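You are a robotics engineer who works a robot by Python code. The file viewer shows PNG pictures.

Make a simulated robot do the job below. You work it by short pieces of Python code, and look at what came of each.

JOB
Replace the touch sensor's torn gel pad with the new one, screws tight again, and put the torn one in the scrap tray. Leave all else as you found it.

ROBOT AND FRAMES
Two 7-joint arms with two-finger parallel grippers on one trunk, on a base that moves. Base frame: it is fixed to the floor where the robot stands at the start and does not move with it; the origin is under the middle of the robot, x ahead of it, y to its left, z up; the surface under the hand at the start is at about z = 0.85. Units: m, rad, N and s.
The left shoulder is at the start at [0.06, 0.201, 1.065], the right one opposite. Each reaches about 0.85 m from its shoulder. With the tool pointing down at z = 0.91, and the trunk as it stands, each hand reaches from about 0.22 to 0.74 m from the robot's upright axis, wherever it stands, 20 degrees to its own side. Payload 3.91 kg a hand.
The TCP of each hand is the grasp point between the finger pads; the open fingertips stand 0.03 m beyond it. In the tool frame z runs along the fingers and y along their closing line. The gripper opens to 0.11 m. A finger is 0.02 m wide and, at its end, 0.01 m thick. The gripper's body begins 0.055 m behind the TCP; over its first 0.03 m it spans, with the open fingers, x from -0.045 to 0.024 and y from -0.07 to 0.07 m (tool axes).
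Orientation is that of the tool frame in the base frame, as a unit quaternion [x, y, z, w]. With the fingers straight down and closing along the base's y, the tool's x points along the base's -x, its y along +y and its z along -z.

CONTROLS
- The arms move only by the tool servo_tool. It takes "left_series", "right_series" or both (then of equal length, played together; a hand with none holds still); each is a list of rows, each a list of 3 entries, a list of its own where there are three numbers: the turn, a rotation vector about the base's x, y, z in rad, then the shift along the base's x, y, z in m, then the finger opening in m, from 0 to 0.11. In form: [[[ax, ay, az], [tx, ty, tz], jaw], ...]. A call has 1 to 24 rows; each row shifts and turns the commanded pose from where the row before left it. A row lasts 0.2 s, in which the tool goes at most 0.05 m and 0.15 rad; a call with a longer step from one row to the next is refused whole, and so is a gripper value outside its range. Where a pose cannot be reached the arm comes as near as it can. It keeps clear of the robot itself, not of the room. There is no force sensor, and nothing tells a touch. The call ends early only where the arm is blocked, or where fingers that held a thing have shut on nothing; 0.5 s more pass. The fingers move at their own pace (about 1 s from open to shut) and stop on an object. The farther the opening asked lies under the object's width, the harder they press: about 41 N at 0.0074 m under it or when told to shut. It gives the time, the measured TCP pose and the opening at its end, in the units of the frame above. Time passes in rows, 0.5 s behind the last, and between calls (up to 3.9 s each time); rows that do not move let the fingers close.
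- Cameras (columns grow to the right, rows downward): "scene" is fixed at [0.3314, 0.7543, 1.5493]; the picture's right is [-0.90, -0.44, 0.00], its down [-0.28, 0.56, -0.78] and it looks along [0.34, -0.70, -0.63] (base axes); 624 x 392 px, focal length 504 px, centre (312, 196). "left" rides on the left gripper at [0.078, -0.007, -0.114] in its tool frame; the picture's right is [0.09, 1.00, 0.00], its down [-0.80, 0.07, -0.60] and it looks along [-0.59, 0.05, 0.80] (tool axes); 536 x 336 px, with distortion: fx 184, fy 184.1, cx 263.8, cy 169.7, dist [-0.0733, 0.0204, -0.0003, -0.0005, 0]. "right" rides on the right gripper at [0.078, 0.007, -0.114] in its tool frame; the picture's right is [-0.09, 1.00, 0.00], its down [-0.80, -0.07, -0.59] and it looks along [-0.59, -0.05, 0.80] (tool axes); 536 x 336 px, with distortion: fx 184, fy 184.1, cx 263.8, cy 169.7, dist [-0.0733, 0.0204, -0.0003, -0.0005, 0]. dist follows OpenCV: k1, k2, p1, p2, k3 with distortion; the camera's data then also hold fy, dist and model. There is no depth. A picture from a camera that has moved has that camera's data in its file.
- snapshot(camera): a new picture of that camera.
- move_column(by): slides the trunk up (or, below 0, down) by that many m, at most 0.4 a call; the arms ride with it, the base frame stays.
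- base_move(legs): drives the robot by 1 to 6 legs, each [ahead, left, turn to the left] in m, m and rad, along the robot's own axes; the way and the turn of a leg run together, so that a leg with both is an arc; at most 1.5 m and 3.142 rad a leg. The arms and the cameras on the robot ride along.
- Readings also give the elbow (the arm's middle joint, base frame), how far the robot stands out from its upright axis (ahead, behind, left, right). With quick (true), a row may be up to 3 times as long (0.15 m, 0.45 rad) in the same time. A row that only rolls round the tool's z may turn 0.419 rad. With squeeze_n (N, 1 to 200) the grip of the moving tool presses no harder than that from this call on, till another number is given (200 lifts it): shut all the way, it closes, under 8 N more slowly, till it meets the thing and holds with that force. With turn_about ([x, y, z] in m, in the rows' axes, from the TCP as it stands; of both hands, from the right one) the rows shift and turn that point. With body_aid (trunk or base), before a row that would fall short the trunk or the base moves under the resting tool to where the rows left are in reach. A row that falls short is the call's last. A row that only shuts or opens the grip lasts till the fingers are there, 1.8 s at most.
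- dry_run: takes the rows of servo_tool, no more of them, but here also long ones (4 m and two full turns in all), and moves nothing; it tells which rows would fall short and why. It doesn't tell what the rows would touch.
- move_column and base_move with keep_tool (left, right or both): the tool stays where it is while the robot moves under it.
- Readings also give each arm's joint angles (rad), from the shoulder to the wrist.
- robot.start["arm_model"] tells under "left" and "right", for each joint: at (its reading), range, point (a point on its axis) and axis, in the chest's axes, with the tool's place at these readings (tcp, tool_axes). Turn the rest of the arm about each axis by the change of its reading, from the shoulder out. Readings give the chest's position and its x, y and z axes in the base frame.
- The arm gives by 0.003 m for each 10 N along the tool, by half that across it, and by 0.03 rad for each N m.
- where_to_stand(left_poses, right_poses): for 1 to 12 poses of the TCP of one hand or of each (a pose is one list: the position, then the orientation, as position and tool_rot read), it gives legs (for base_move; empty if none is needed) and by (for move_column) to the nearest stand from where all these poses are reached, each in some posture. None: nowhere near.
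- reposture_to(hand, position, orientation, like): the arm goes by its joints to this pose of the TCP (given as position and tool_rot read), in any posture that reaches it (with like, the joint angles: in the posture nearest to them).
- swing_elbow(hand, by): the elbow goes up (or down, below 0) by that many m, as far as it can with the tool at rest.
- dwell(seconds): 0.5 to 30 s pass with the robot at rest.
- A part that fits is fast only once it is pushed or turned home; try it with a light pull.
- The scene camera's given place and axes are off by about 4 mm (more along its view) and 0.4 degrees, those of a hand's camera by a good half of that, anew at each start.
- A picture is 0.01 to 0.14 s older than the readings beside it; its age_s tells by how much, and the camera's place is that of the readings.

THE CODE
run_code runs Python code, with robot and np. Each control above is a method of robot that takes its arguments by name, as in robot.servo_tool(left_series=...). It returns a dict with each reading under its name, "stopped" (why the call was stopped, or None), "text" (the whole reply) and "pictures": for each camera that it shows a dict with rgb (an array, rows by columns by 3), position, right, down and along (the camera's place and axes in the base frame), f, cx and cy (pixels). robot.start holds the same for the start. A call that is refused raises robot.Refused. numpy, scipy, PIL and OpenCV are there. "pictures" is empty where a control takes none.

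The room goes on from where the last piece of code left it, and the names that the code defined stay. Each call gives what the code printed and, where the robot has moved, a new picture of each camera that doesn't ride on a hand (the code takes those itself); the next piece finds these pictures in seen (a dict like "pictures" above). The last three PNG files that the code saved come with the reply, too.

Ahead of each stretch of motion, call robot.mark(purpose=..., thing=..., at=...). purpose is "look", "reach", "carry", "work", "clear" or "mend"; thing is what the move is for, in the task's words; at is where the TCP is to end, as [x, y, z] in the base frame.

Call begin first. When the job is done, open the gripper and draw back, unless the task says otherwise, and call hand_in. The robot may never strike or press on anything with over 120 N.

Request:
begin()

```text
The code runs in /workdir/runs/start0.
t: 0.0
left_position: [0.4647, 0.2488, 1.102]
left_tool_rot: [0.0, 1.0, 0.0, -0.001]
left_opening: 0.11
left_joint angles: [-0.12, 0.309, -0.03, 1.511, -0.347, 1.367, 0.169]
left_elbow: [0.1632, 0.3013, 1.3714]
right_position: [0.4024, -0.1899, 1.1225]
right_tool_rot: [-0.001, 1.0, 0.0, -0.001]
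right_opening: 0.1099
right_joint angles: [-0.122, 0.171, 0.188, 1.693, -0.37, 1.403, 0.396]
right_elbow: [0.117, -0.3074, 1.3792]
trunk travel left (down, up): [-0.509, 0.081]
robot x, y, heading: [-0.0004, 0.0025, -0.002]
stands out: [0.51, 0.287, 0.366, 0.381]
chest position: [0.001, -0.0001, 1.0639]
chest axes: [[1.0, 0.0, -0.0016], [0.0, 1.0, -0.0001], [0.0016, 0.0001, 1.0]]
at 0 s; pictures: scene
```

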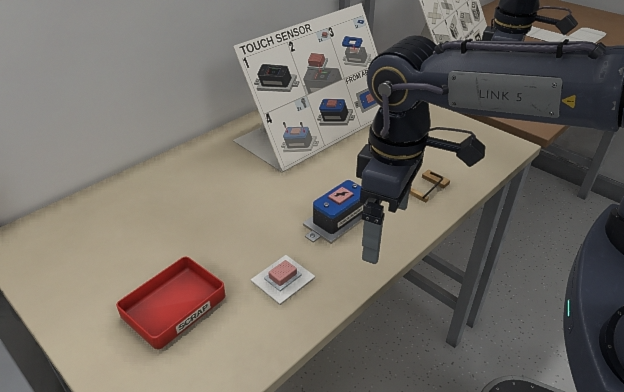

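```python
from PIL import Image
import cv2, json
print(robot.start.keys())
print(robot.start['arm_model'])
def save(p,name,scale=2,crop=None):
    im=Image.fromarray(np.asarray(p['rgb']).astype(np.uint8))
    if crop: im=im.crop(crop)
    im=im.resize((int(im.width*scale),int(im.height*scale)),Image.LANCZOS); im.save(name)
P={}
for c in ['scene','left','right']:
    r=robot.snapshot(camera=c)
    P[c]=r['pictures'][c]
    print({k:v for k,v in P[c].items() if k!='rgb'})
    save(P[c],c+'.png',2.5)
print(r['text'])
```

```text
dict_keys(['stopped', 'text', 't', 'left_position', 'left_tool_rot', 'left_opening', 'left_joint angles', 'left_elbow', 'right_position', 'right_tool_rot', 'right_opening', 'right_joint angles', 'right_elbow', 'trunk travel left (down, up)', 'robot x, y, heading', 'stands out', 'chest position', 'chest axes', 'pictures', 'arm_model'])
{'left': {'at': [-0.12043, 0.30892, -0.03037, 1.51076, -0.3468, 1.36729, 0.16982], 'range': [[-2.25147, 2.25147], [-1.46608, 2.05949], [-2.56563, 2.56563], [0.03491, 2.6529], [-2.86234, 2.86234], [-2.00713, 2.00713], [-3.00197, 3.00197]], 'point': [[0.0585, 0.1462, -0.1509], [0.0583, 0.2013, 0.0003], [0.0888, 0.231, 0.0924], [0.1598, 0.3001, 0.3072], [0.2562, 0.2836, 0.2872], [0.4611, 0.2485, 0.2448], [0.4613, 0.2485, 0.1748]], 'axis': [[-0.0015, 0.3428, 0.9394], [0.1206, 0.9326, -0.3402], [-0.3003, -0.2923, -0.908], [0.0918, 0.9386, -0.3326], [-0.9657, 0.1654, 0.2001], [0.1689, 0.9856, 0.0005], [-0.0022, -0.0001, 1.0]], 'slides': [False, False, False, False, False, False, False], 'tcp': [0.4616, 0.2486, 0.0398], 'tool_axes': [[-1.0, -0.0001, -0.0022], [-0.0001, 1.0, 0.0001], [0.0022, 0.0001, -1.0]]}, 'right': {'at': [-0.12287, 0.17052, 0.18919, 1.69332, -0.37001, 1.40359, 0.39654], 'range': [[-2.25147, 2.25147], [-1.46608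, 2.05949], [-2.56563, 2.56563], [0.03491, 2.6529], [-2.86234, 2.86234], [-2.00713, 2.00713], [-3.00197, 3.00197]], 'point': [[0.0585, -0.1463, -0.1509], [0.0583, -0.2015, 0.0003], [0.0752, -0.2338, 0.0949], [0.1147, -0.3091, 0.3157], [0.2056, -0.2712, 0.2993], [0.3987, -0.1905, 0.2645], [0.3989, -0.1905, 0.1945]], 'axis': [[0.0015, 0.343, -0.9394], [-0.123, 0.9323, 0.3402], [0.1669, -0.3185, 0.9331], [-0.3048, 0.8834, 0.356], [0.9103, 0.3802, -0.1641], [-0.3855, 0.9227, -0.0007], [0.0024, 0.0003, -1.0]], 'slides': [False, False, False, False, False, False, False], 'tcp': [0.3992, -0.1905, 0.0595], 'tool_axes': [[-1.0, 0.0008, -0.0024], [0.0008, 1.0, 0.0002], [0.0024, 0.0003, -1.0]]}}
{'position': array([0.3314, 0.7543, 1.5493]), 'right': array([-0.8967, -0.4427,  0.    ]), 'down': array([-0.2777,  0.5624, -0.7788]), 'along': array([ 0.3448, -0.6984, -0.6272]), 'f': 503.7, 'cx': 312.0, 'cy': 196.0, 'age_s': 0.043}
{'position': array([0.3872, 0.2437, 1.2146]), 'right': array([-8.91e-02,  9.96e-01, -8.00e-04]), 'down': array([0.8019, 0.0722, 0.5931]), 'along': array([ 0.5909,  0.0521, -0.8051]), 'f': 184.0, 'cx': 263.8, 'cy': 169.7, 'fy': 184.1, 'dist': array([-0.0733,  0.0204, -0.0003, -0.0005,  0.    ]), 'model': 'radial', 'age_s': 0.044}
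{'position': array([ 0.325 , -0.1842,  1.2376]), 'right': array([0.0898, 0.996 , 0.0017]), 'down': array([ 0.8014, -0.0733,  0.5937]), 'along': array([ 0.5914, -0.0519, -0.8047]), 'f': 184.0, 'cx': 263.8, 'cy': 169.7, 'fy': 184.1, 'dist': array([-0.0733,  0.0204, -0.0003, -0.0005,  0.    ]), 'model': 'radial', 'age_s': 0.029}
taken
at 0 s; pictures: scene.png, left.png, right.png
```

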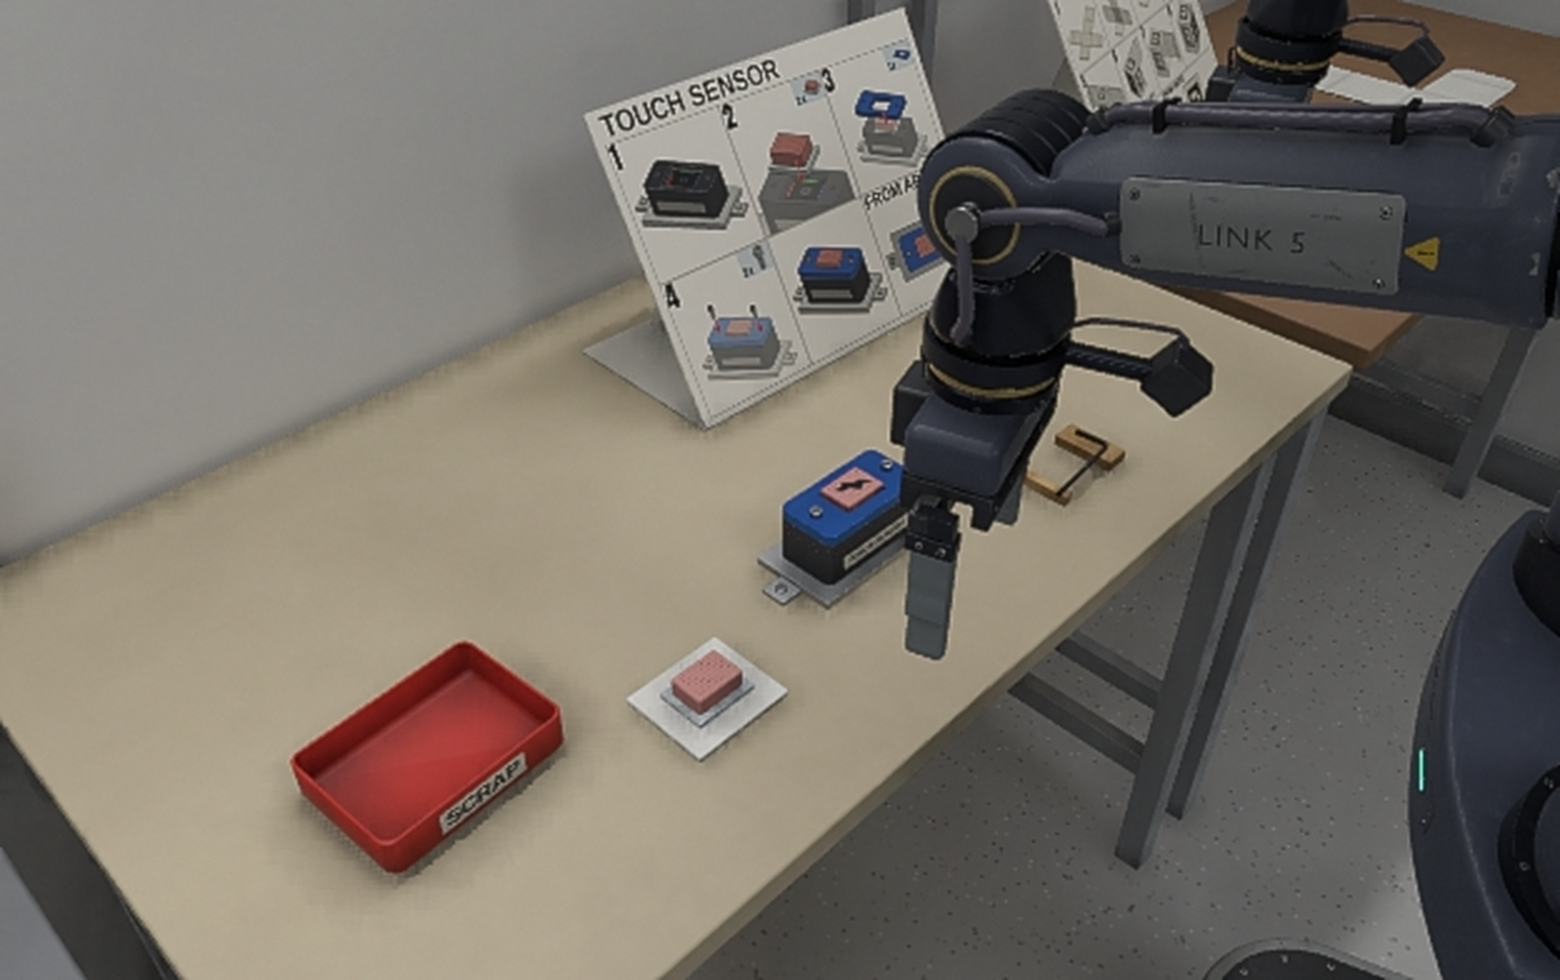

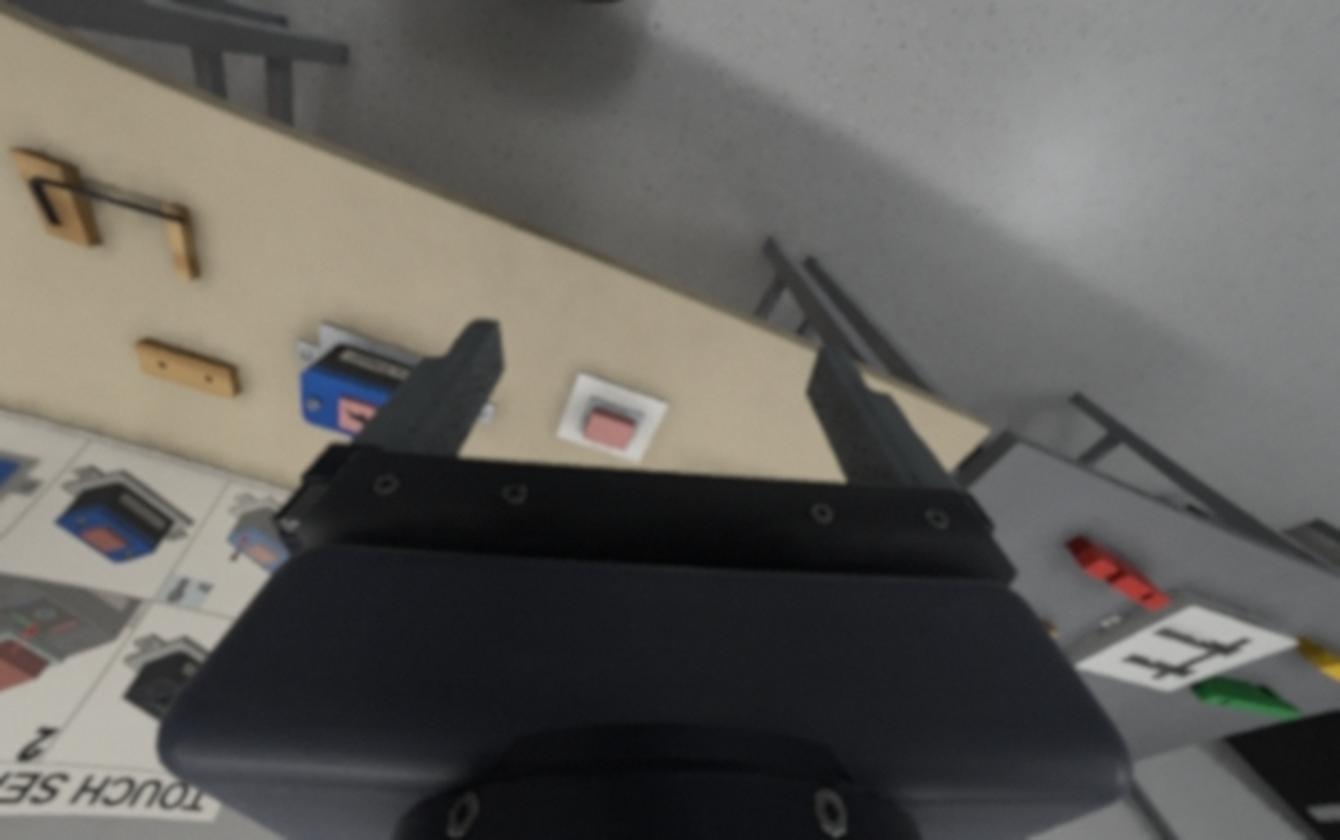

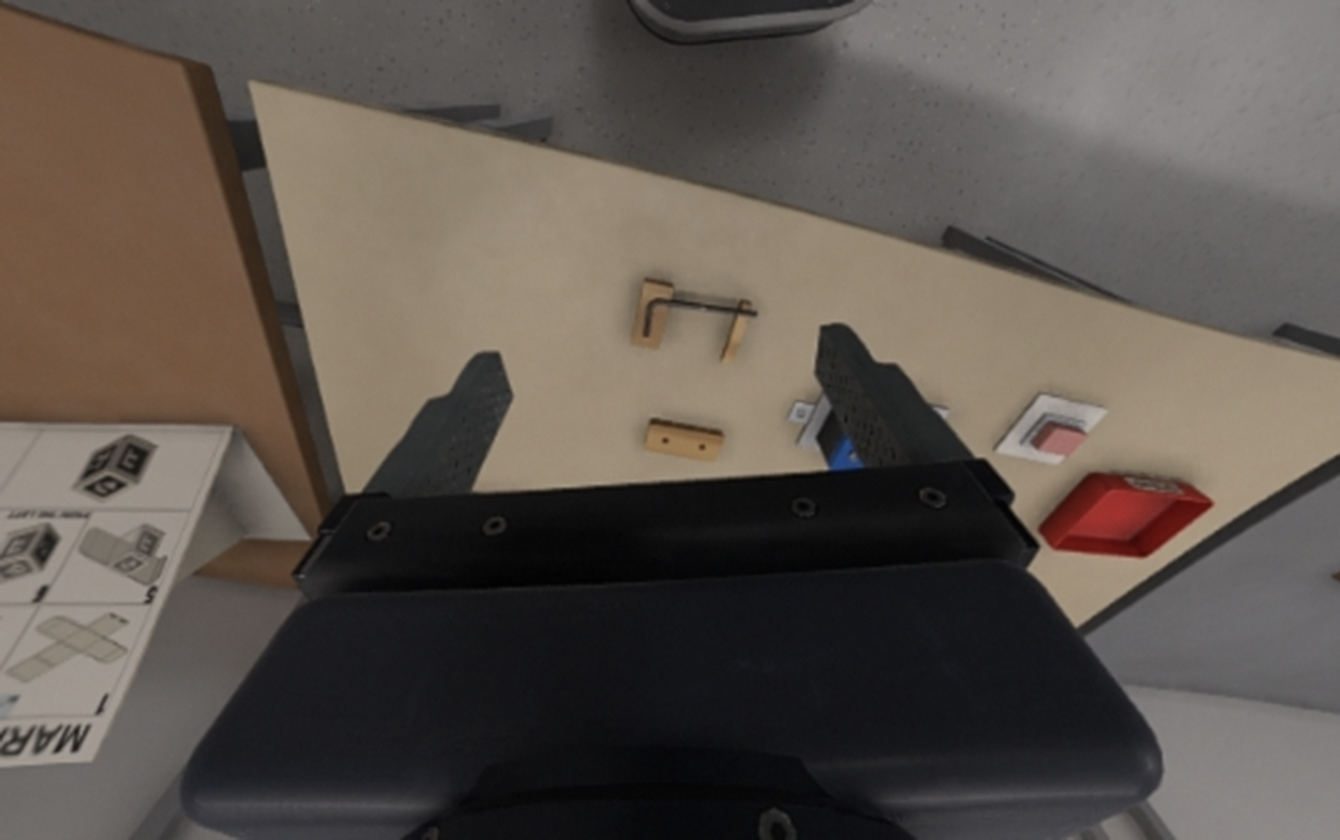

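```python
def avg(cam,n=8):
    ps=[robot.snapshot(camera=cam)['pictures'][cam] for _ in range(n)]
    p=dict(ps[-1]); p['rgb']=np.mean([q['rgb'].astype(float) for q in ps],0); return p
S0=avg('scene'); L0=avg('left'); R0=avg('right')
save(S0,'a.png',8,(225,0,395,175))
save(S0,'b.png',8,(290,160,460,250))
save(S0,'c.png',10,(240,245,330,315))
```

```text
at 0 s; pictures: a.png, b.png, c.png
```

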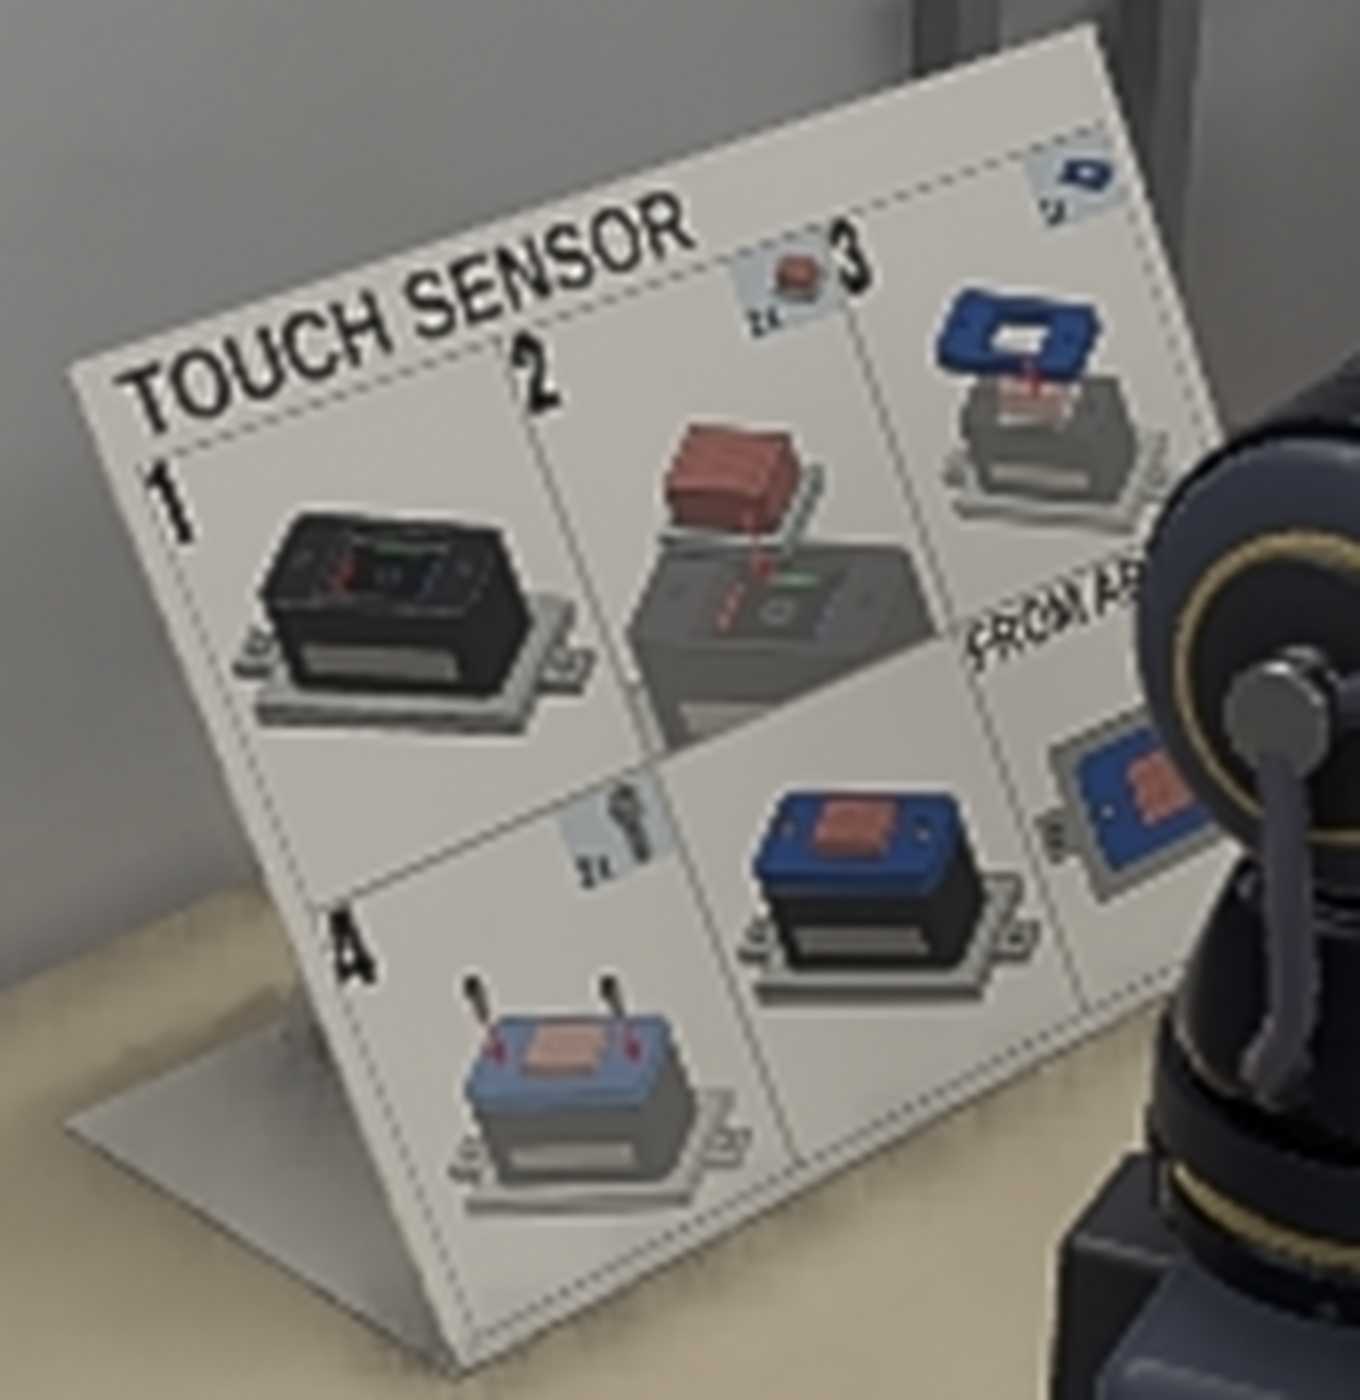

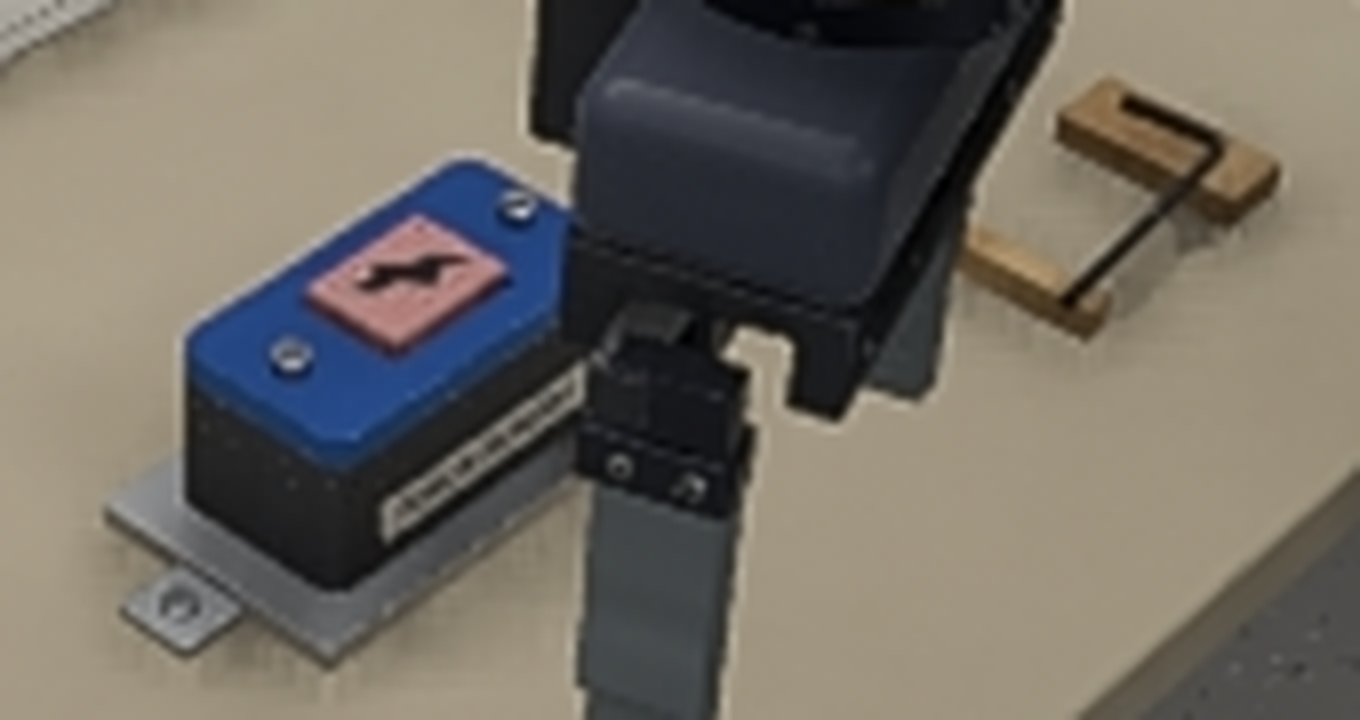

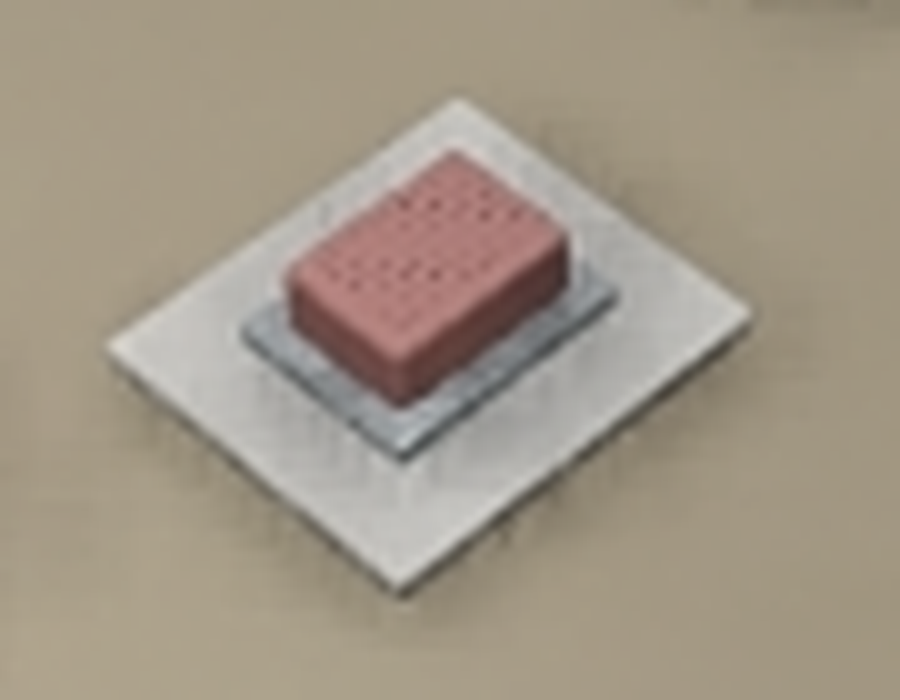

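```python
from scipy.spatial.transform import Rotation as Rot
def ray(p,u,v):
    if 'dist' in p:
        K=np.array([[p['f'],0,p['cx']],[0,p['fy'],p['cy']],[0,0,1.]])
        x,y=cv2.undistortPointsIter(np.array([[[u,v]]],float),K,np.array(p['dist'],float),None,None,(3,100,1e-9))[0,0]
    else: x,y=(u-p['cx'])/p['f'],(v-p['cy'])/p['f']
    d=x*np.array(p['right'])+y*np.array(p['down'])+np.array(p['along'])
    return np.array(p['position']),d/np.linalg.norm(d)
def onz(p,u,v,z):
    o,d=ray(p,u,v); return o+d*(z-o[2])/d[2]
def proj(p,X):
    X=np.atleast_2d(X)-np.array(p['position'])
    x=X@np.array(p['right']);y=X@np.array(p['down']);z=X@np.array(p['along'])
    x=x/z;y=y/z
    if 'dist' in p:
        k1,k2,p1,p2,k3=p['dist'];r2=x*x+y*y;k=1+k1*r2+k2*r2*r2
        x,y=x*k+2*p1*x*y+p2*(r2+2*x*x),y*k+p1*(r2+2*y*y)+2*p2*x*y
        return np.stack([x*p['f']+p['cx'],y*p['fy']+p['cy']],1)
    return np.stack([x*p['f']+p['cx'],y*p['f']+p['cy']],1)
def tri(obs):
    A=np.zeros((3,3));b=np.zeros(3)
    for p,u,v in obs:
        o,d=ray(p,u,v);M=np.eye(3)-np.outer(d,d);A+=M;b+=M@o
    X=np.linalg.solve(A,b)
    return X,[np.round(proj(p,X)[0]-[u,v],2) for p,u,v in obs]
from PIL import ImageDraw
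def zoom(p,name,crop,s=10,pts=None,gain=1.0,gamma=1.0,step=10,lines=None):
    a=np.clip(255*(np.clip(np.asarray(p['rgb'],float)*gain,0,255)/255)**gamma,0,255).astype(np.uint8)
    im=Image.fromarray(a).crop(crop); im=im.resize((im.width*s,im.height*s),Image.BICUBIC)
    d=ImageDraw.Draw(im)
    # continuous coords: pixel i spans i..i+1
    for u in range((crop[0]//step+1)*step,crop[2],step):
        x=(u-crop[0])*s; d.line([(x,0),(x,8)],fill=(255,255,0)); d.text((x+2,8),str(u),fill=(255,255,0))
    for v in range((crop[1]//step+1)*step,crop[3],step):
        y=(v-crop[1])*s; d.line([(0,y),(8,y)],fill=(255,255,0)); d.text((10,y-5),str(v),fill=(255,255,0))
    if pts is not None:
        for u,v in pts:
            x=(u-crop[0])*s;y=(v-crop[1])*s
            d.line([(x-4,y),(x+4,y)],fill=(0,255,0));d.line([(x,y-4),(x,y+4)],fill=(0,255,0))
    if lines is not None:
        for L in lines:
            d.line([((u-crop[0])*s,(v-crop[1])*s) for u,v in L],fill=(0,255,0))
    im.save(name)
np.set_printoptions(precision=4,suppress=True,linewidth=160)
zoom(R0,'a.png',(240,100,390,200),10)
zoom(L0,'b.png',(0,50,150,190),10)
zoom(S0,'c.png',(295,160,455,250),10)
```

```text
at 0 s; pictures: a.png, b.png, c.png
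```

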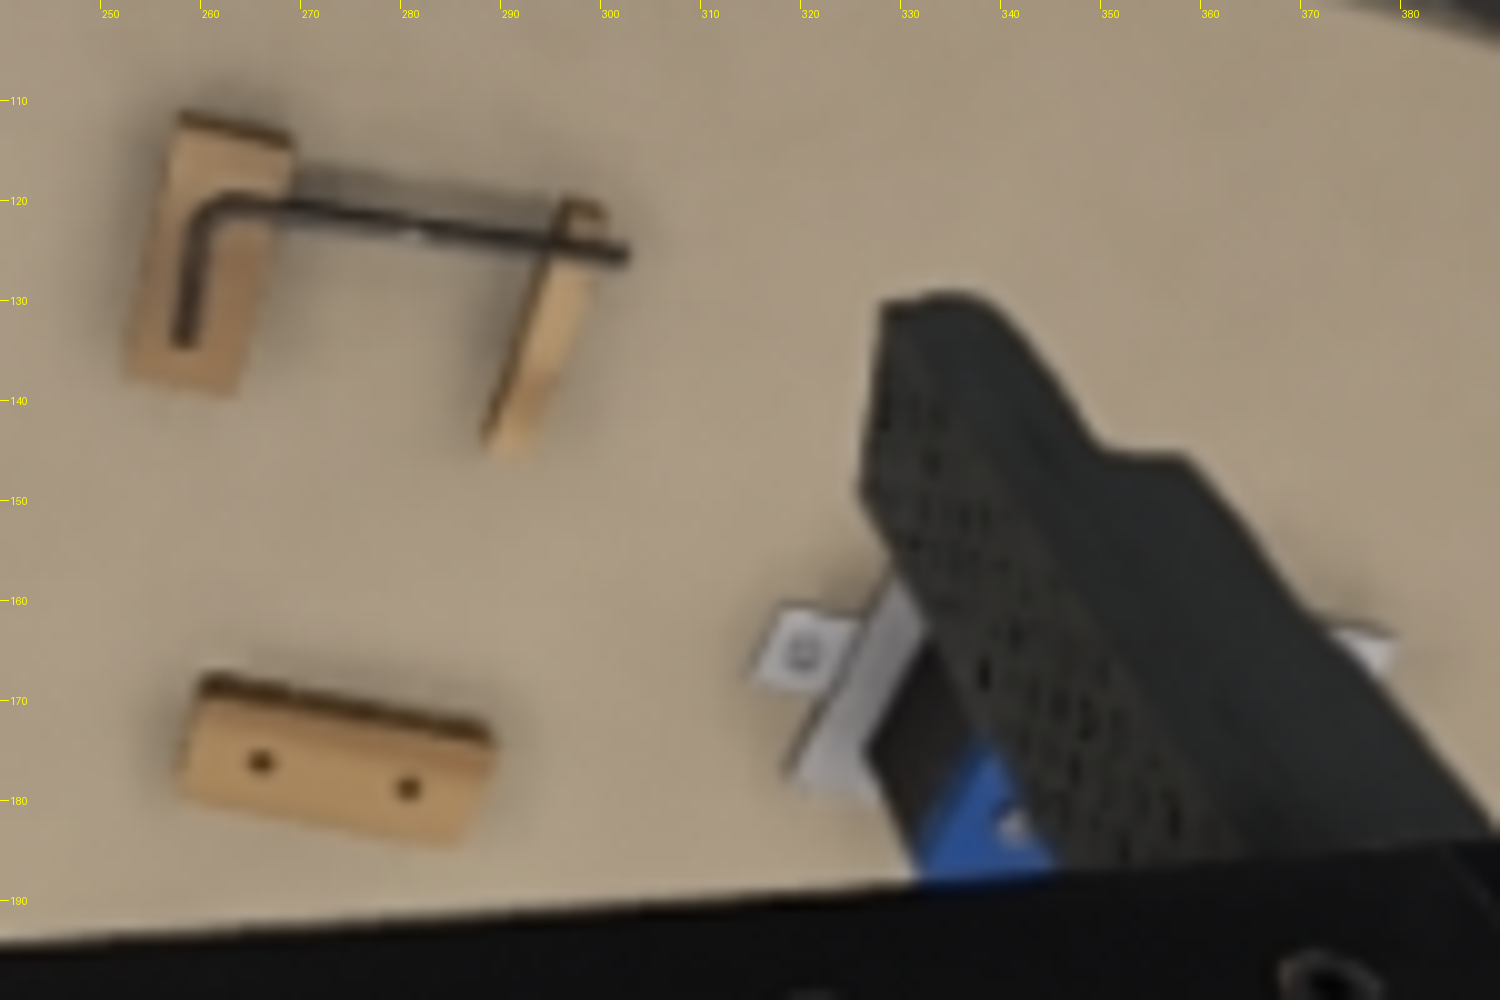

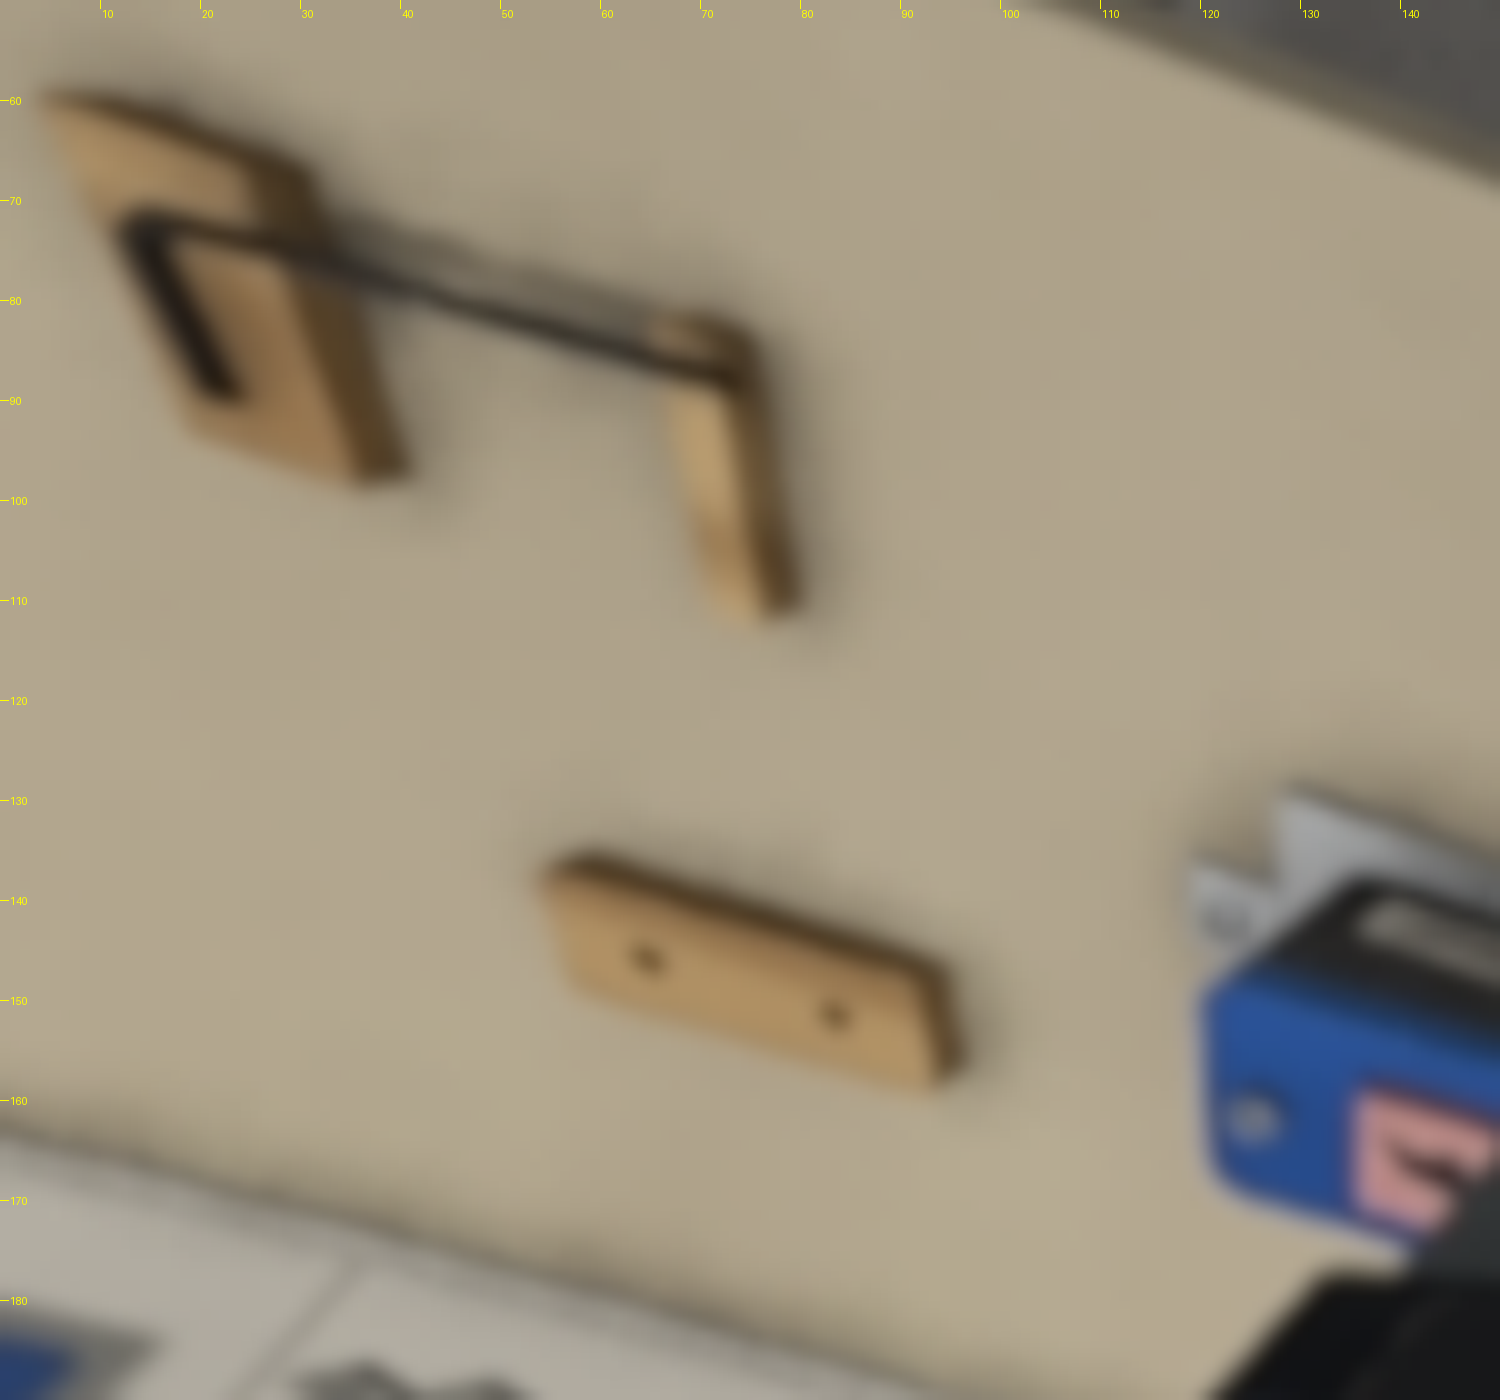

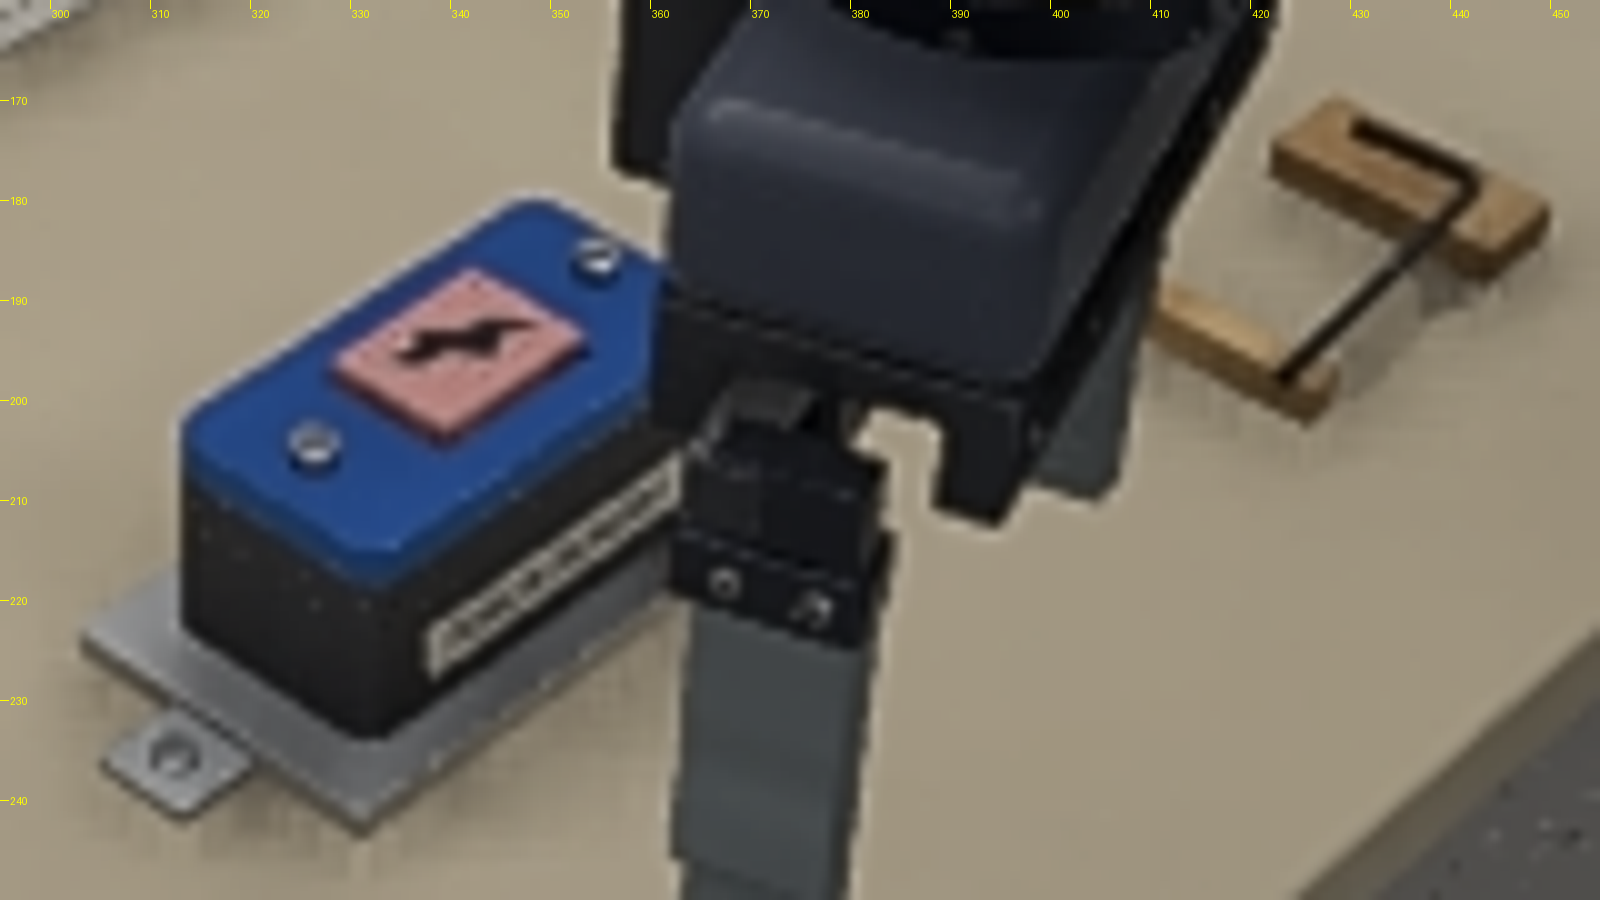

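```python
pts={
'key_short_end':[(S0,430.2,172.5),(R0,258.2,135),(L0,22.5,90)],
'key_long_end':[(S0,423,198),(R0,303,125.5),(L0,74,88)],
'key_corner':[(S0,443.5,177.5),(R0,260,119.5),(L0,12,71)],
'screwR':[(S0,354.8,185.3),(R0,341.5,182.7),(L0,125,162)],
'hole1':[(R0,266.1,176.2),(L0,64.7,146)],
'hole2':[(R0,280.9,178.8),(L0,83.5,151.5)],
'boltR':[(R0,320.3,165.3),(L0,122.7,141.7)],
'restA_c1':[(S0,428.5,169.3),(R0,252.3,138),(L0,18.5,93.3)],
'restA_c2':[(S0,422,174.5),(R0,263.5,140),(L0,35.5,99)],
'restA_c3':[(S0,443.5,185),(R0,269.5,115.2),(L0,24.3,67)],
'restA_c4':[(S0,450,180),(R0,257.7,112.5),(L0,3.5,60)],
}
for k,o in pts.items(): print(k,*tri(o))
for n,(u,v) in dict(sL=(326.4,204),sR=(354.8,185.3)).items():
    print(n,onz(S0,u,v,0.91))
zoom(R0,'a.png',(390,145,490,230),12)
zoom(L0,'b.png',(180,135,280,195),12)
zoom(S0,'c.png',(105,245,325,360),7)
```

```text
key_short_end [ 0.5035 -0.2121  0.8589] [array([-0.17,  0.35]), array([ 0.06, -0.86]), array([-0.81,  1.03])]
key_long_end [ 0.4906 -0.1122  0.859 ] [array([0. , 0.8]), array([ 0.14, -0.4 ]), array([-1.1 ,  0.89])]
key_corner [ 0.47   -0.2047  0.8595] [array([-0.03,  0.73]), array([0.05, 0.2 ]), array([-1.52,  0.01])]
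screwR [ 0.6181 -0.0258  0.911 ] [array([-0.22,  0.44]), array([ 0.11, -0.53]), array([-0.77,  0.73])]
hole1 [ 0.6253 -0.2045  0.8563] [array([ 0.02, -0.54]), array([-0.1 ,  0.62])]
hole2 [ 0.6372 -0.1658  0.8564] [array([ 0.02, -0.64]), array([-0.13,  0.72])]
boltR [ 0.6061 -0.0625  0.8509] [array([ 0.04, -0.73]), array([-0.12,  0.83])]
restA_c1 [ 0.5112 -0.2266  0.8565] [array([-0.11,  0.27]), array([ 0.04, -0.72]), array([-0.59,  0.9 ])]
restA_c2 [ 0.5191 -0.2017  0.8559] [array([0.  , 0.03]), array([ 0.03, -0.63]), array([-0.04,  0.8 ])]
restA_c3 [ 0.4631 -0.1837  0.8553] [array([0.29, 0.54]), array([ 0.05, -0.2 ]), array([-0.48,  0.91])]
restA_c4 [ 0.4551 -0.2081  0.8559] [array([0.05, 0.4 ]), array([ 0.04, -0.01]), array([-0.75,  0.26])]
sL [0.646  0.0525 0.91  ]
sR [ 0.6188 -0.0287  0.91  ]
at 0 s; pictures: a.png, b.png, c.png
```

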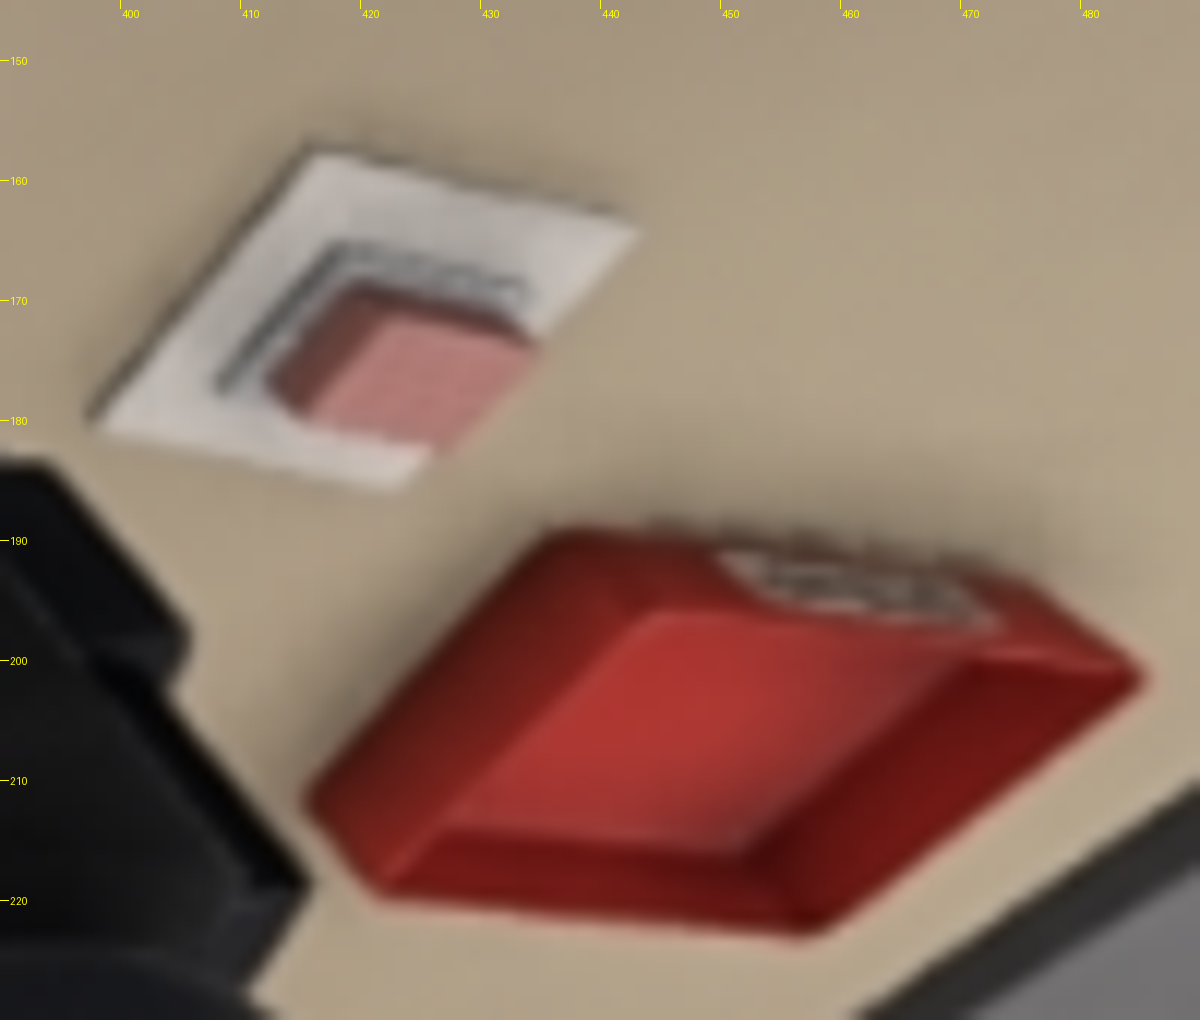

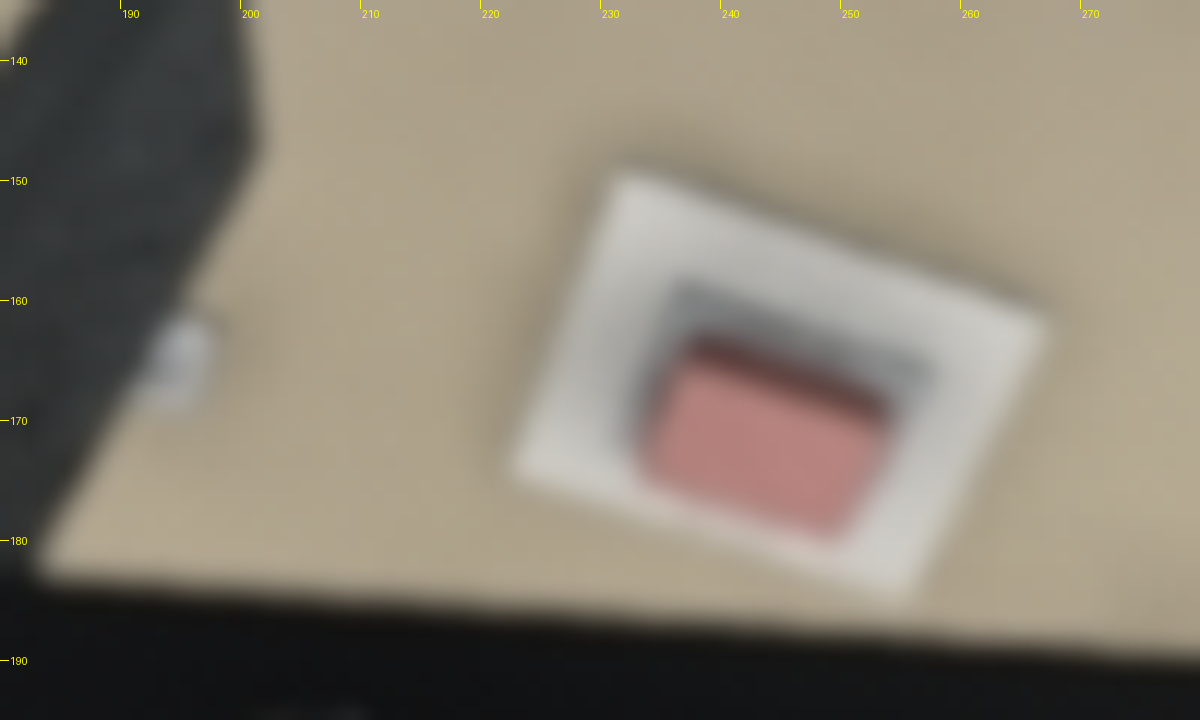

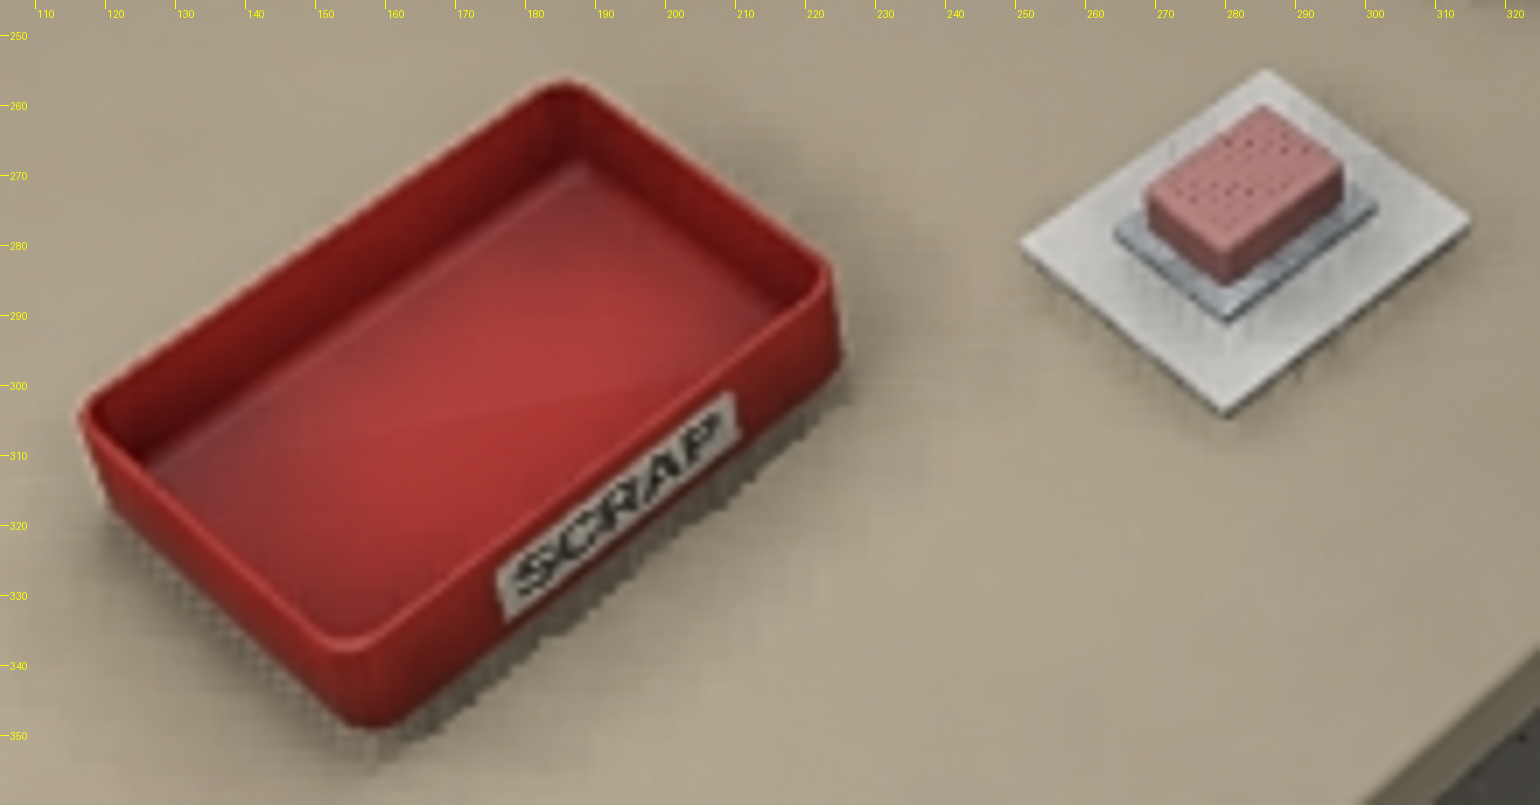

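```python
pts2={
'card_a':[(S0,285.7,254.5),(R0,397.7,180.6),(L0,222.3,174.5)],
'card_b':[(S0,315.3,276),(R0,416,157.6),(L0,231.3,148.6)],
'card_c':[(S0,280,304),(R0,443.5,164),(L0,267.7,161.5)],
'card_d':[(S0,250.5,279.6),(R0,423.3,186),(L0,255.5,185.5)],
'pad_a':[(S0,285.3,259.6),(R0,415,180),(L0,233,175)],
'pad_b':[(S0,297,268.3),(R0,422.3,171.5),(L0,237,164.5)],
'pad_c':[(S0,280,281),(R0,435.5,174),(L0,255,171)],
'pad_d':[(S0,268.3,272),(R0,427,183.3),(L0,250,181)],
}
for k,o in pts2.items(): print(k,*tri(o))
for uv in [(185.5,255.5),(225,283),(154,339),(115,304)]: print('tray',onz(S0,*uv,0.875))
for uv in [(540,148),(265,391),(400,270)]: print('edge',onz(S0,*uv,0.845))
for uv in [(233,141),(283,171)]: print('card',onz(S0,*uv,0.845))
for uv in [(342,186.7),(353.7,193.5),(339.5,203.5),(328,196)]: print('oldpad',onz(S0,*uv,0.912))
for uv in [(348,178.3),(311,202.5),(332,217)]: print('cover',onz(S0,*uv,0.907))
for uv in [(303,223.5),(331,242)]: print('plate',onz(S0,*uv,0.85))
print(onz(R0,100,32,.845),onz(R0,500,135,.845),onz(L0,396,171,.845))
```

```text
card_a [0.6788 0.1642 0.8535] [array([0.17, 0.57]), array([ 0.09, -0.32]), array([-0.41,  0.75])]
card_b [0.6036 0.1877 0.8526] [array([0.38, 0.65]), array([ 0.15, -0.53]), array([-0.45,  1.16])]
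card_c [0.6303 0.2735 0.8537] [array([0.22, 0.42]), array([ 0.15, -0.63]), array([-0.38,  1.04])]
card_d [0.7057 0.2493 0.8552] [array([-0.05,  0.24]), array([ 0.13, -0.46]), array([-0.34,  0.61])]
pad_a [0.6622 0.1939 0.8742] [array([0.39, 0.79]), array([ 0.06, -0.37]), array([-0.44,  1.06])]
pad_b [0.6333 0.2028 0.8732] [array([0.34, 0.78]), array([ 0.17, -0.93]), array([-0.63,  1.65])]
pad_c [0.646  0.2441 0.874 ] [array([0.1 , 0.94]), array([ 0.39, -0.55]), array([-0.85,  1.11])]
pad_d [0.6764 0.2341 0.8744] [array([-0.28,  0.38]), array([ 0.32, -0.75]), array([-0.69,  0.87])]
tray [0.8351 0.266  0.875 ]
tray [0.7313 0.2897 0.875 ]
tray [0.7664 0.4365 0.875 ]
tray [0.8714 0.4107 0.875 ]
edge [ 0.2873 -0.4587  0.845 ]
edge [0.5748 0.4211 0.845 ]
edge [0.4713 0.0961 0.845 ]
card [ 1.0014 -0.1425  0.845 ]
card [ 0.8223 -0.0844  0.845 ]
oldpad [ 0.6398 -0.0102  0.912 ]
oldpad [ 0.6094 -0.0001  0.912 ]
oldpad [0.6224 0.0418 0.912 ]
oldpad [0.6528 0.0304 0.912 ]
cover [ 0.6424 -0.0486  0.907 ]
cover [0.6771 0.0586 0.907 ]
cover [0.6212 0.08   0.907 ]
plate [0.6923 0.0654 0.85  ]
plate [0.6174 0.0896 0.85  ]
[ 0.2841 -0.4722  0.845 ] [0.5608 0.3838 0.845 ] [0.6319 0.6102 0.845 ]
at 0 s; pictures: none, as the robot has not moved
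```

```python
th=np.radians(-18.0)
U=np.array([np.cos(th),np.sin(th),0]);V=np.array([-np.sin(th),np.cos(th),0]);Z=np.array([0,0,1.])
def uv(X): return np.array([X@U,X@V,X[2]])
for q in [(453,346),(471,327),(583,198),(520,376)]: print(q,uv(onz(S0,*q,0)))
print(onz(R0,300,15,0.05),onz(R0,300,15,0.25))
zoom(S0,'a.png',(380,150,624,392),5,gain=1.5,step=20)
zoom(R0,'b.png',(80,0,536,160),3,gain=1.5,step=20)
zoom(L0,'c.png',(0,0,536,220),3,gain=1.5,step=20)
```

```text
(453, 346) [ 0.466  -0.2971  0.    ]
(471, 327) [ 0.4627 -0.4149  0.    ]
(583, 198) [ 0.4675 -1.4699  0.    ]
(520, 376) [ 0.2388 -0.3531  0.    ]
[0.2393 0.0113 0.05  ] [ 0.2538 -0.0216  0.25  ]
at 0 s; pictures: a.png, b.png, c.png
```

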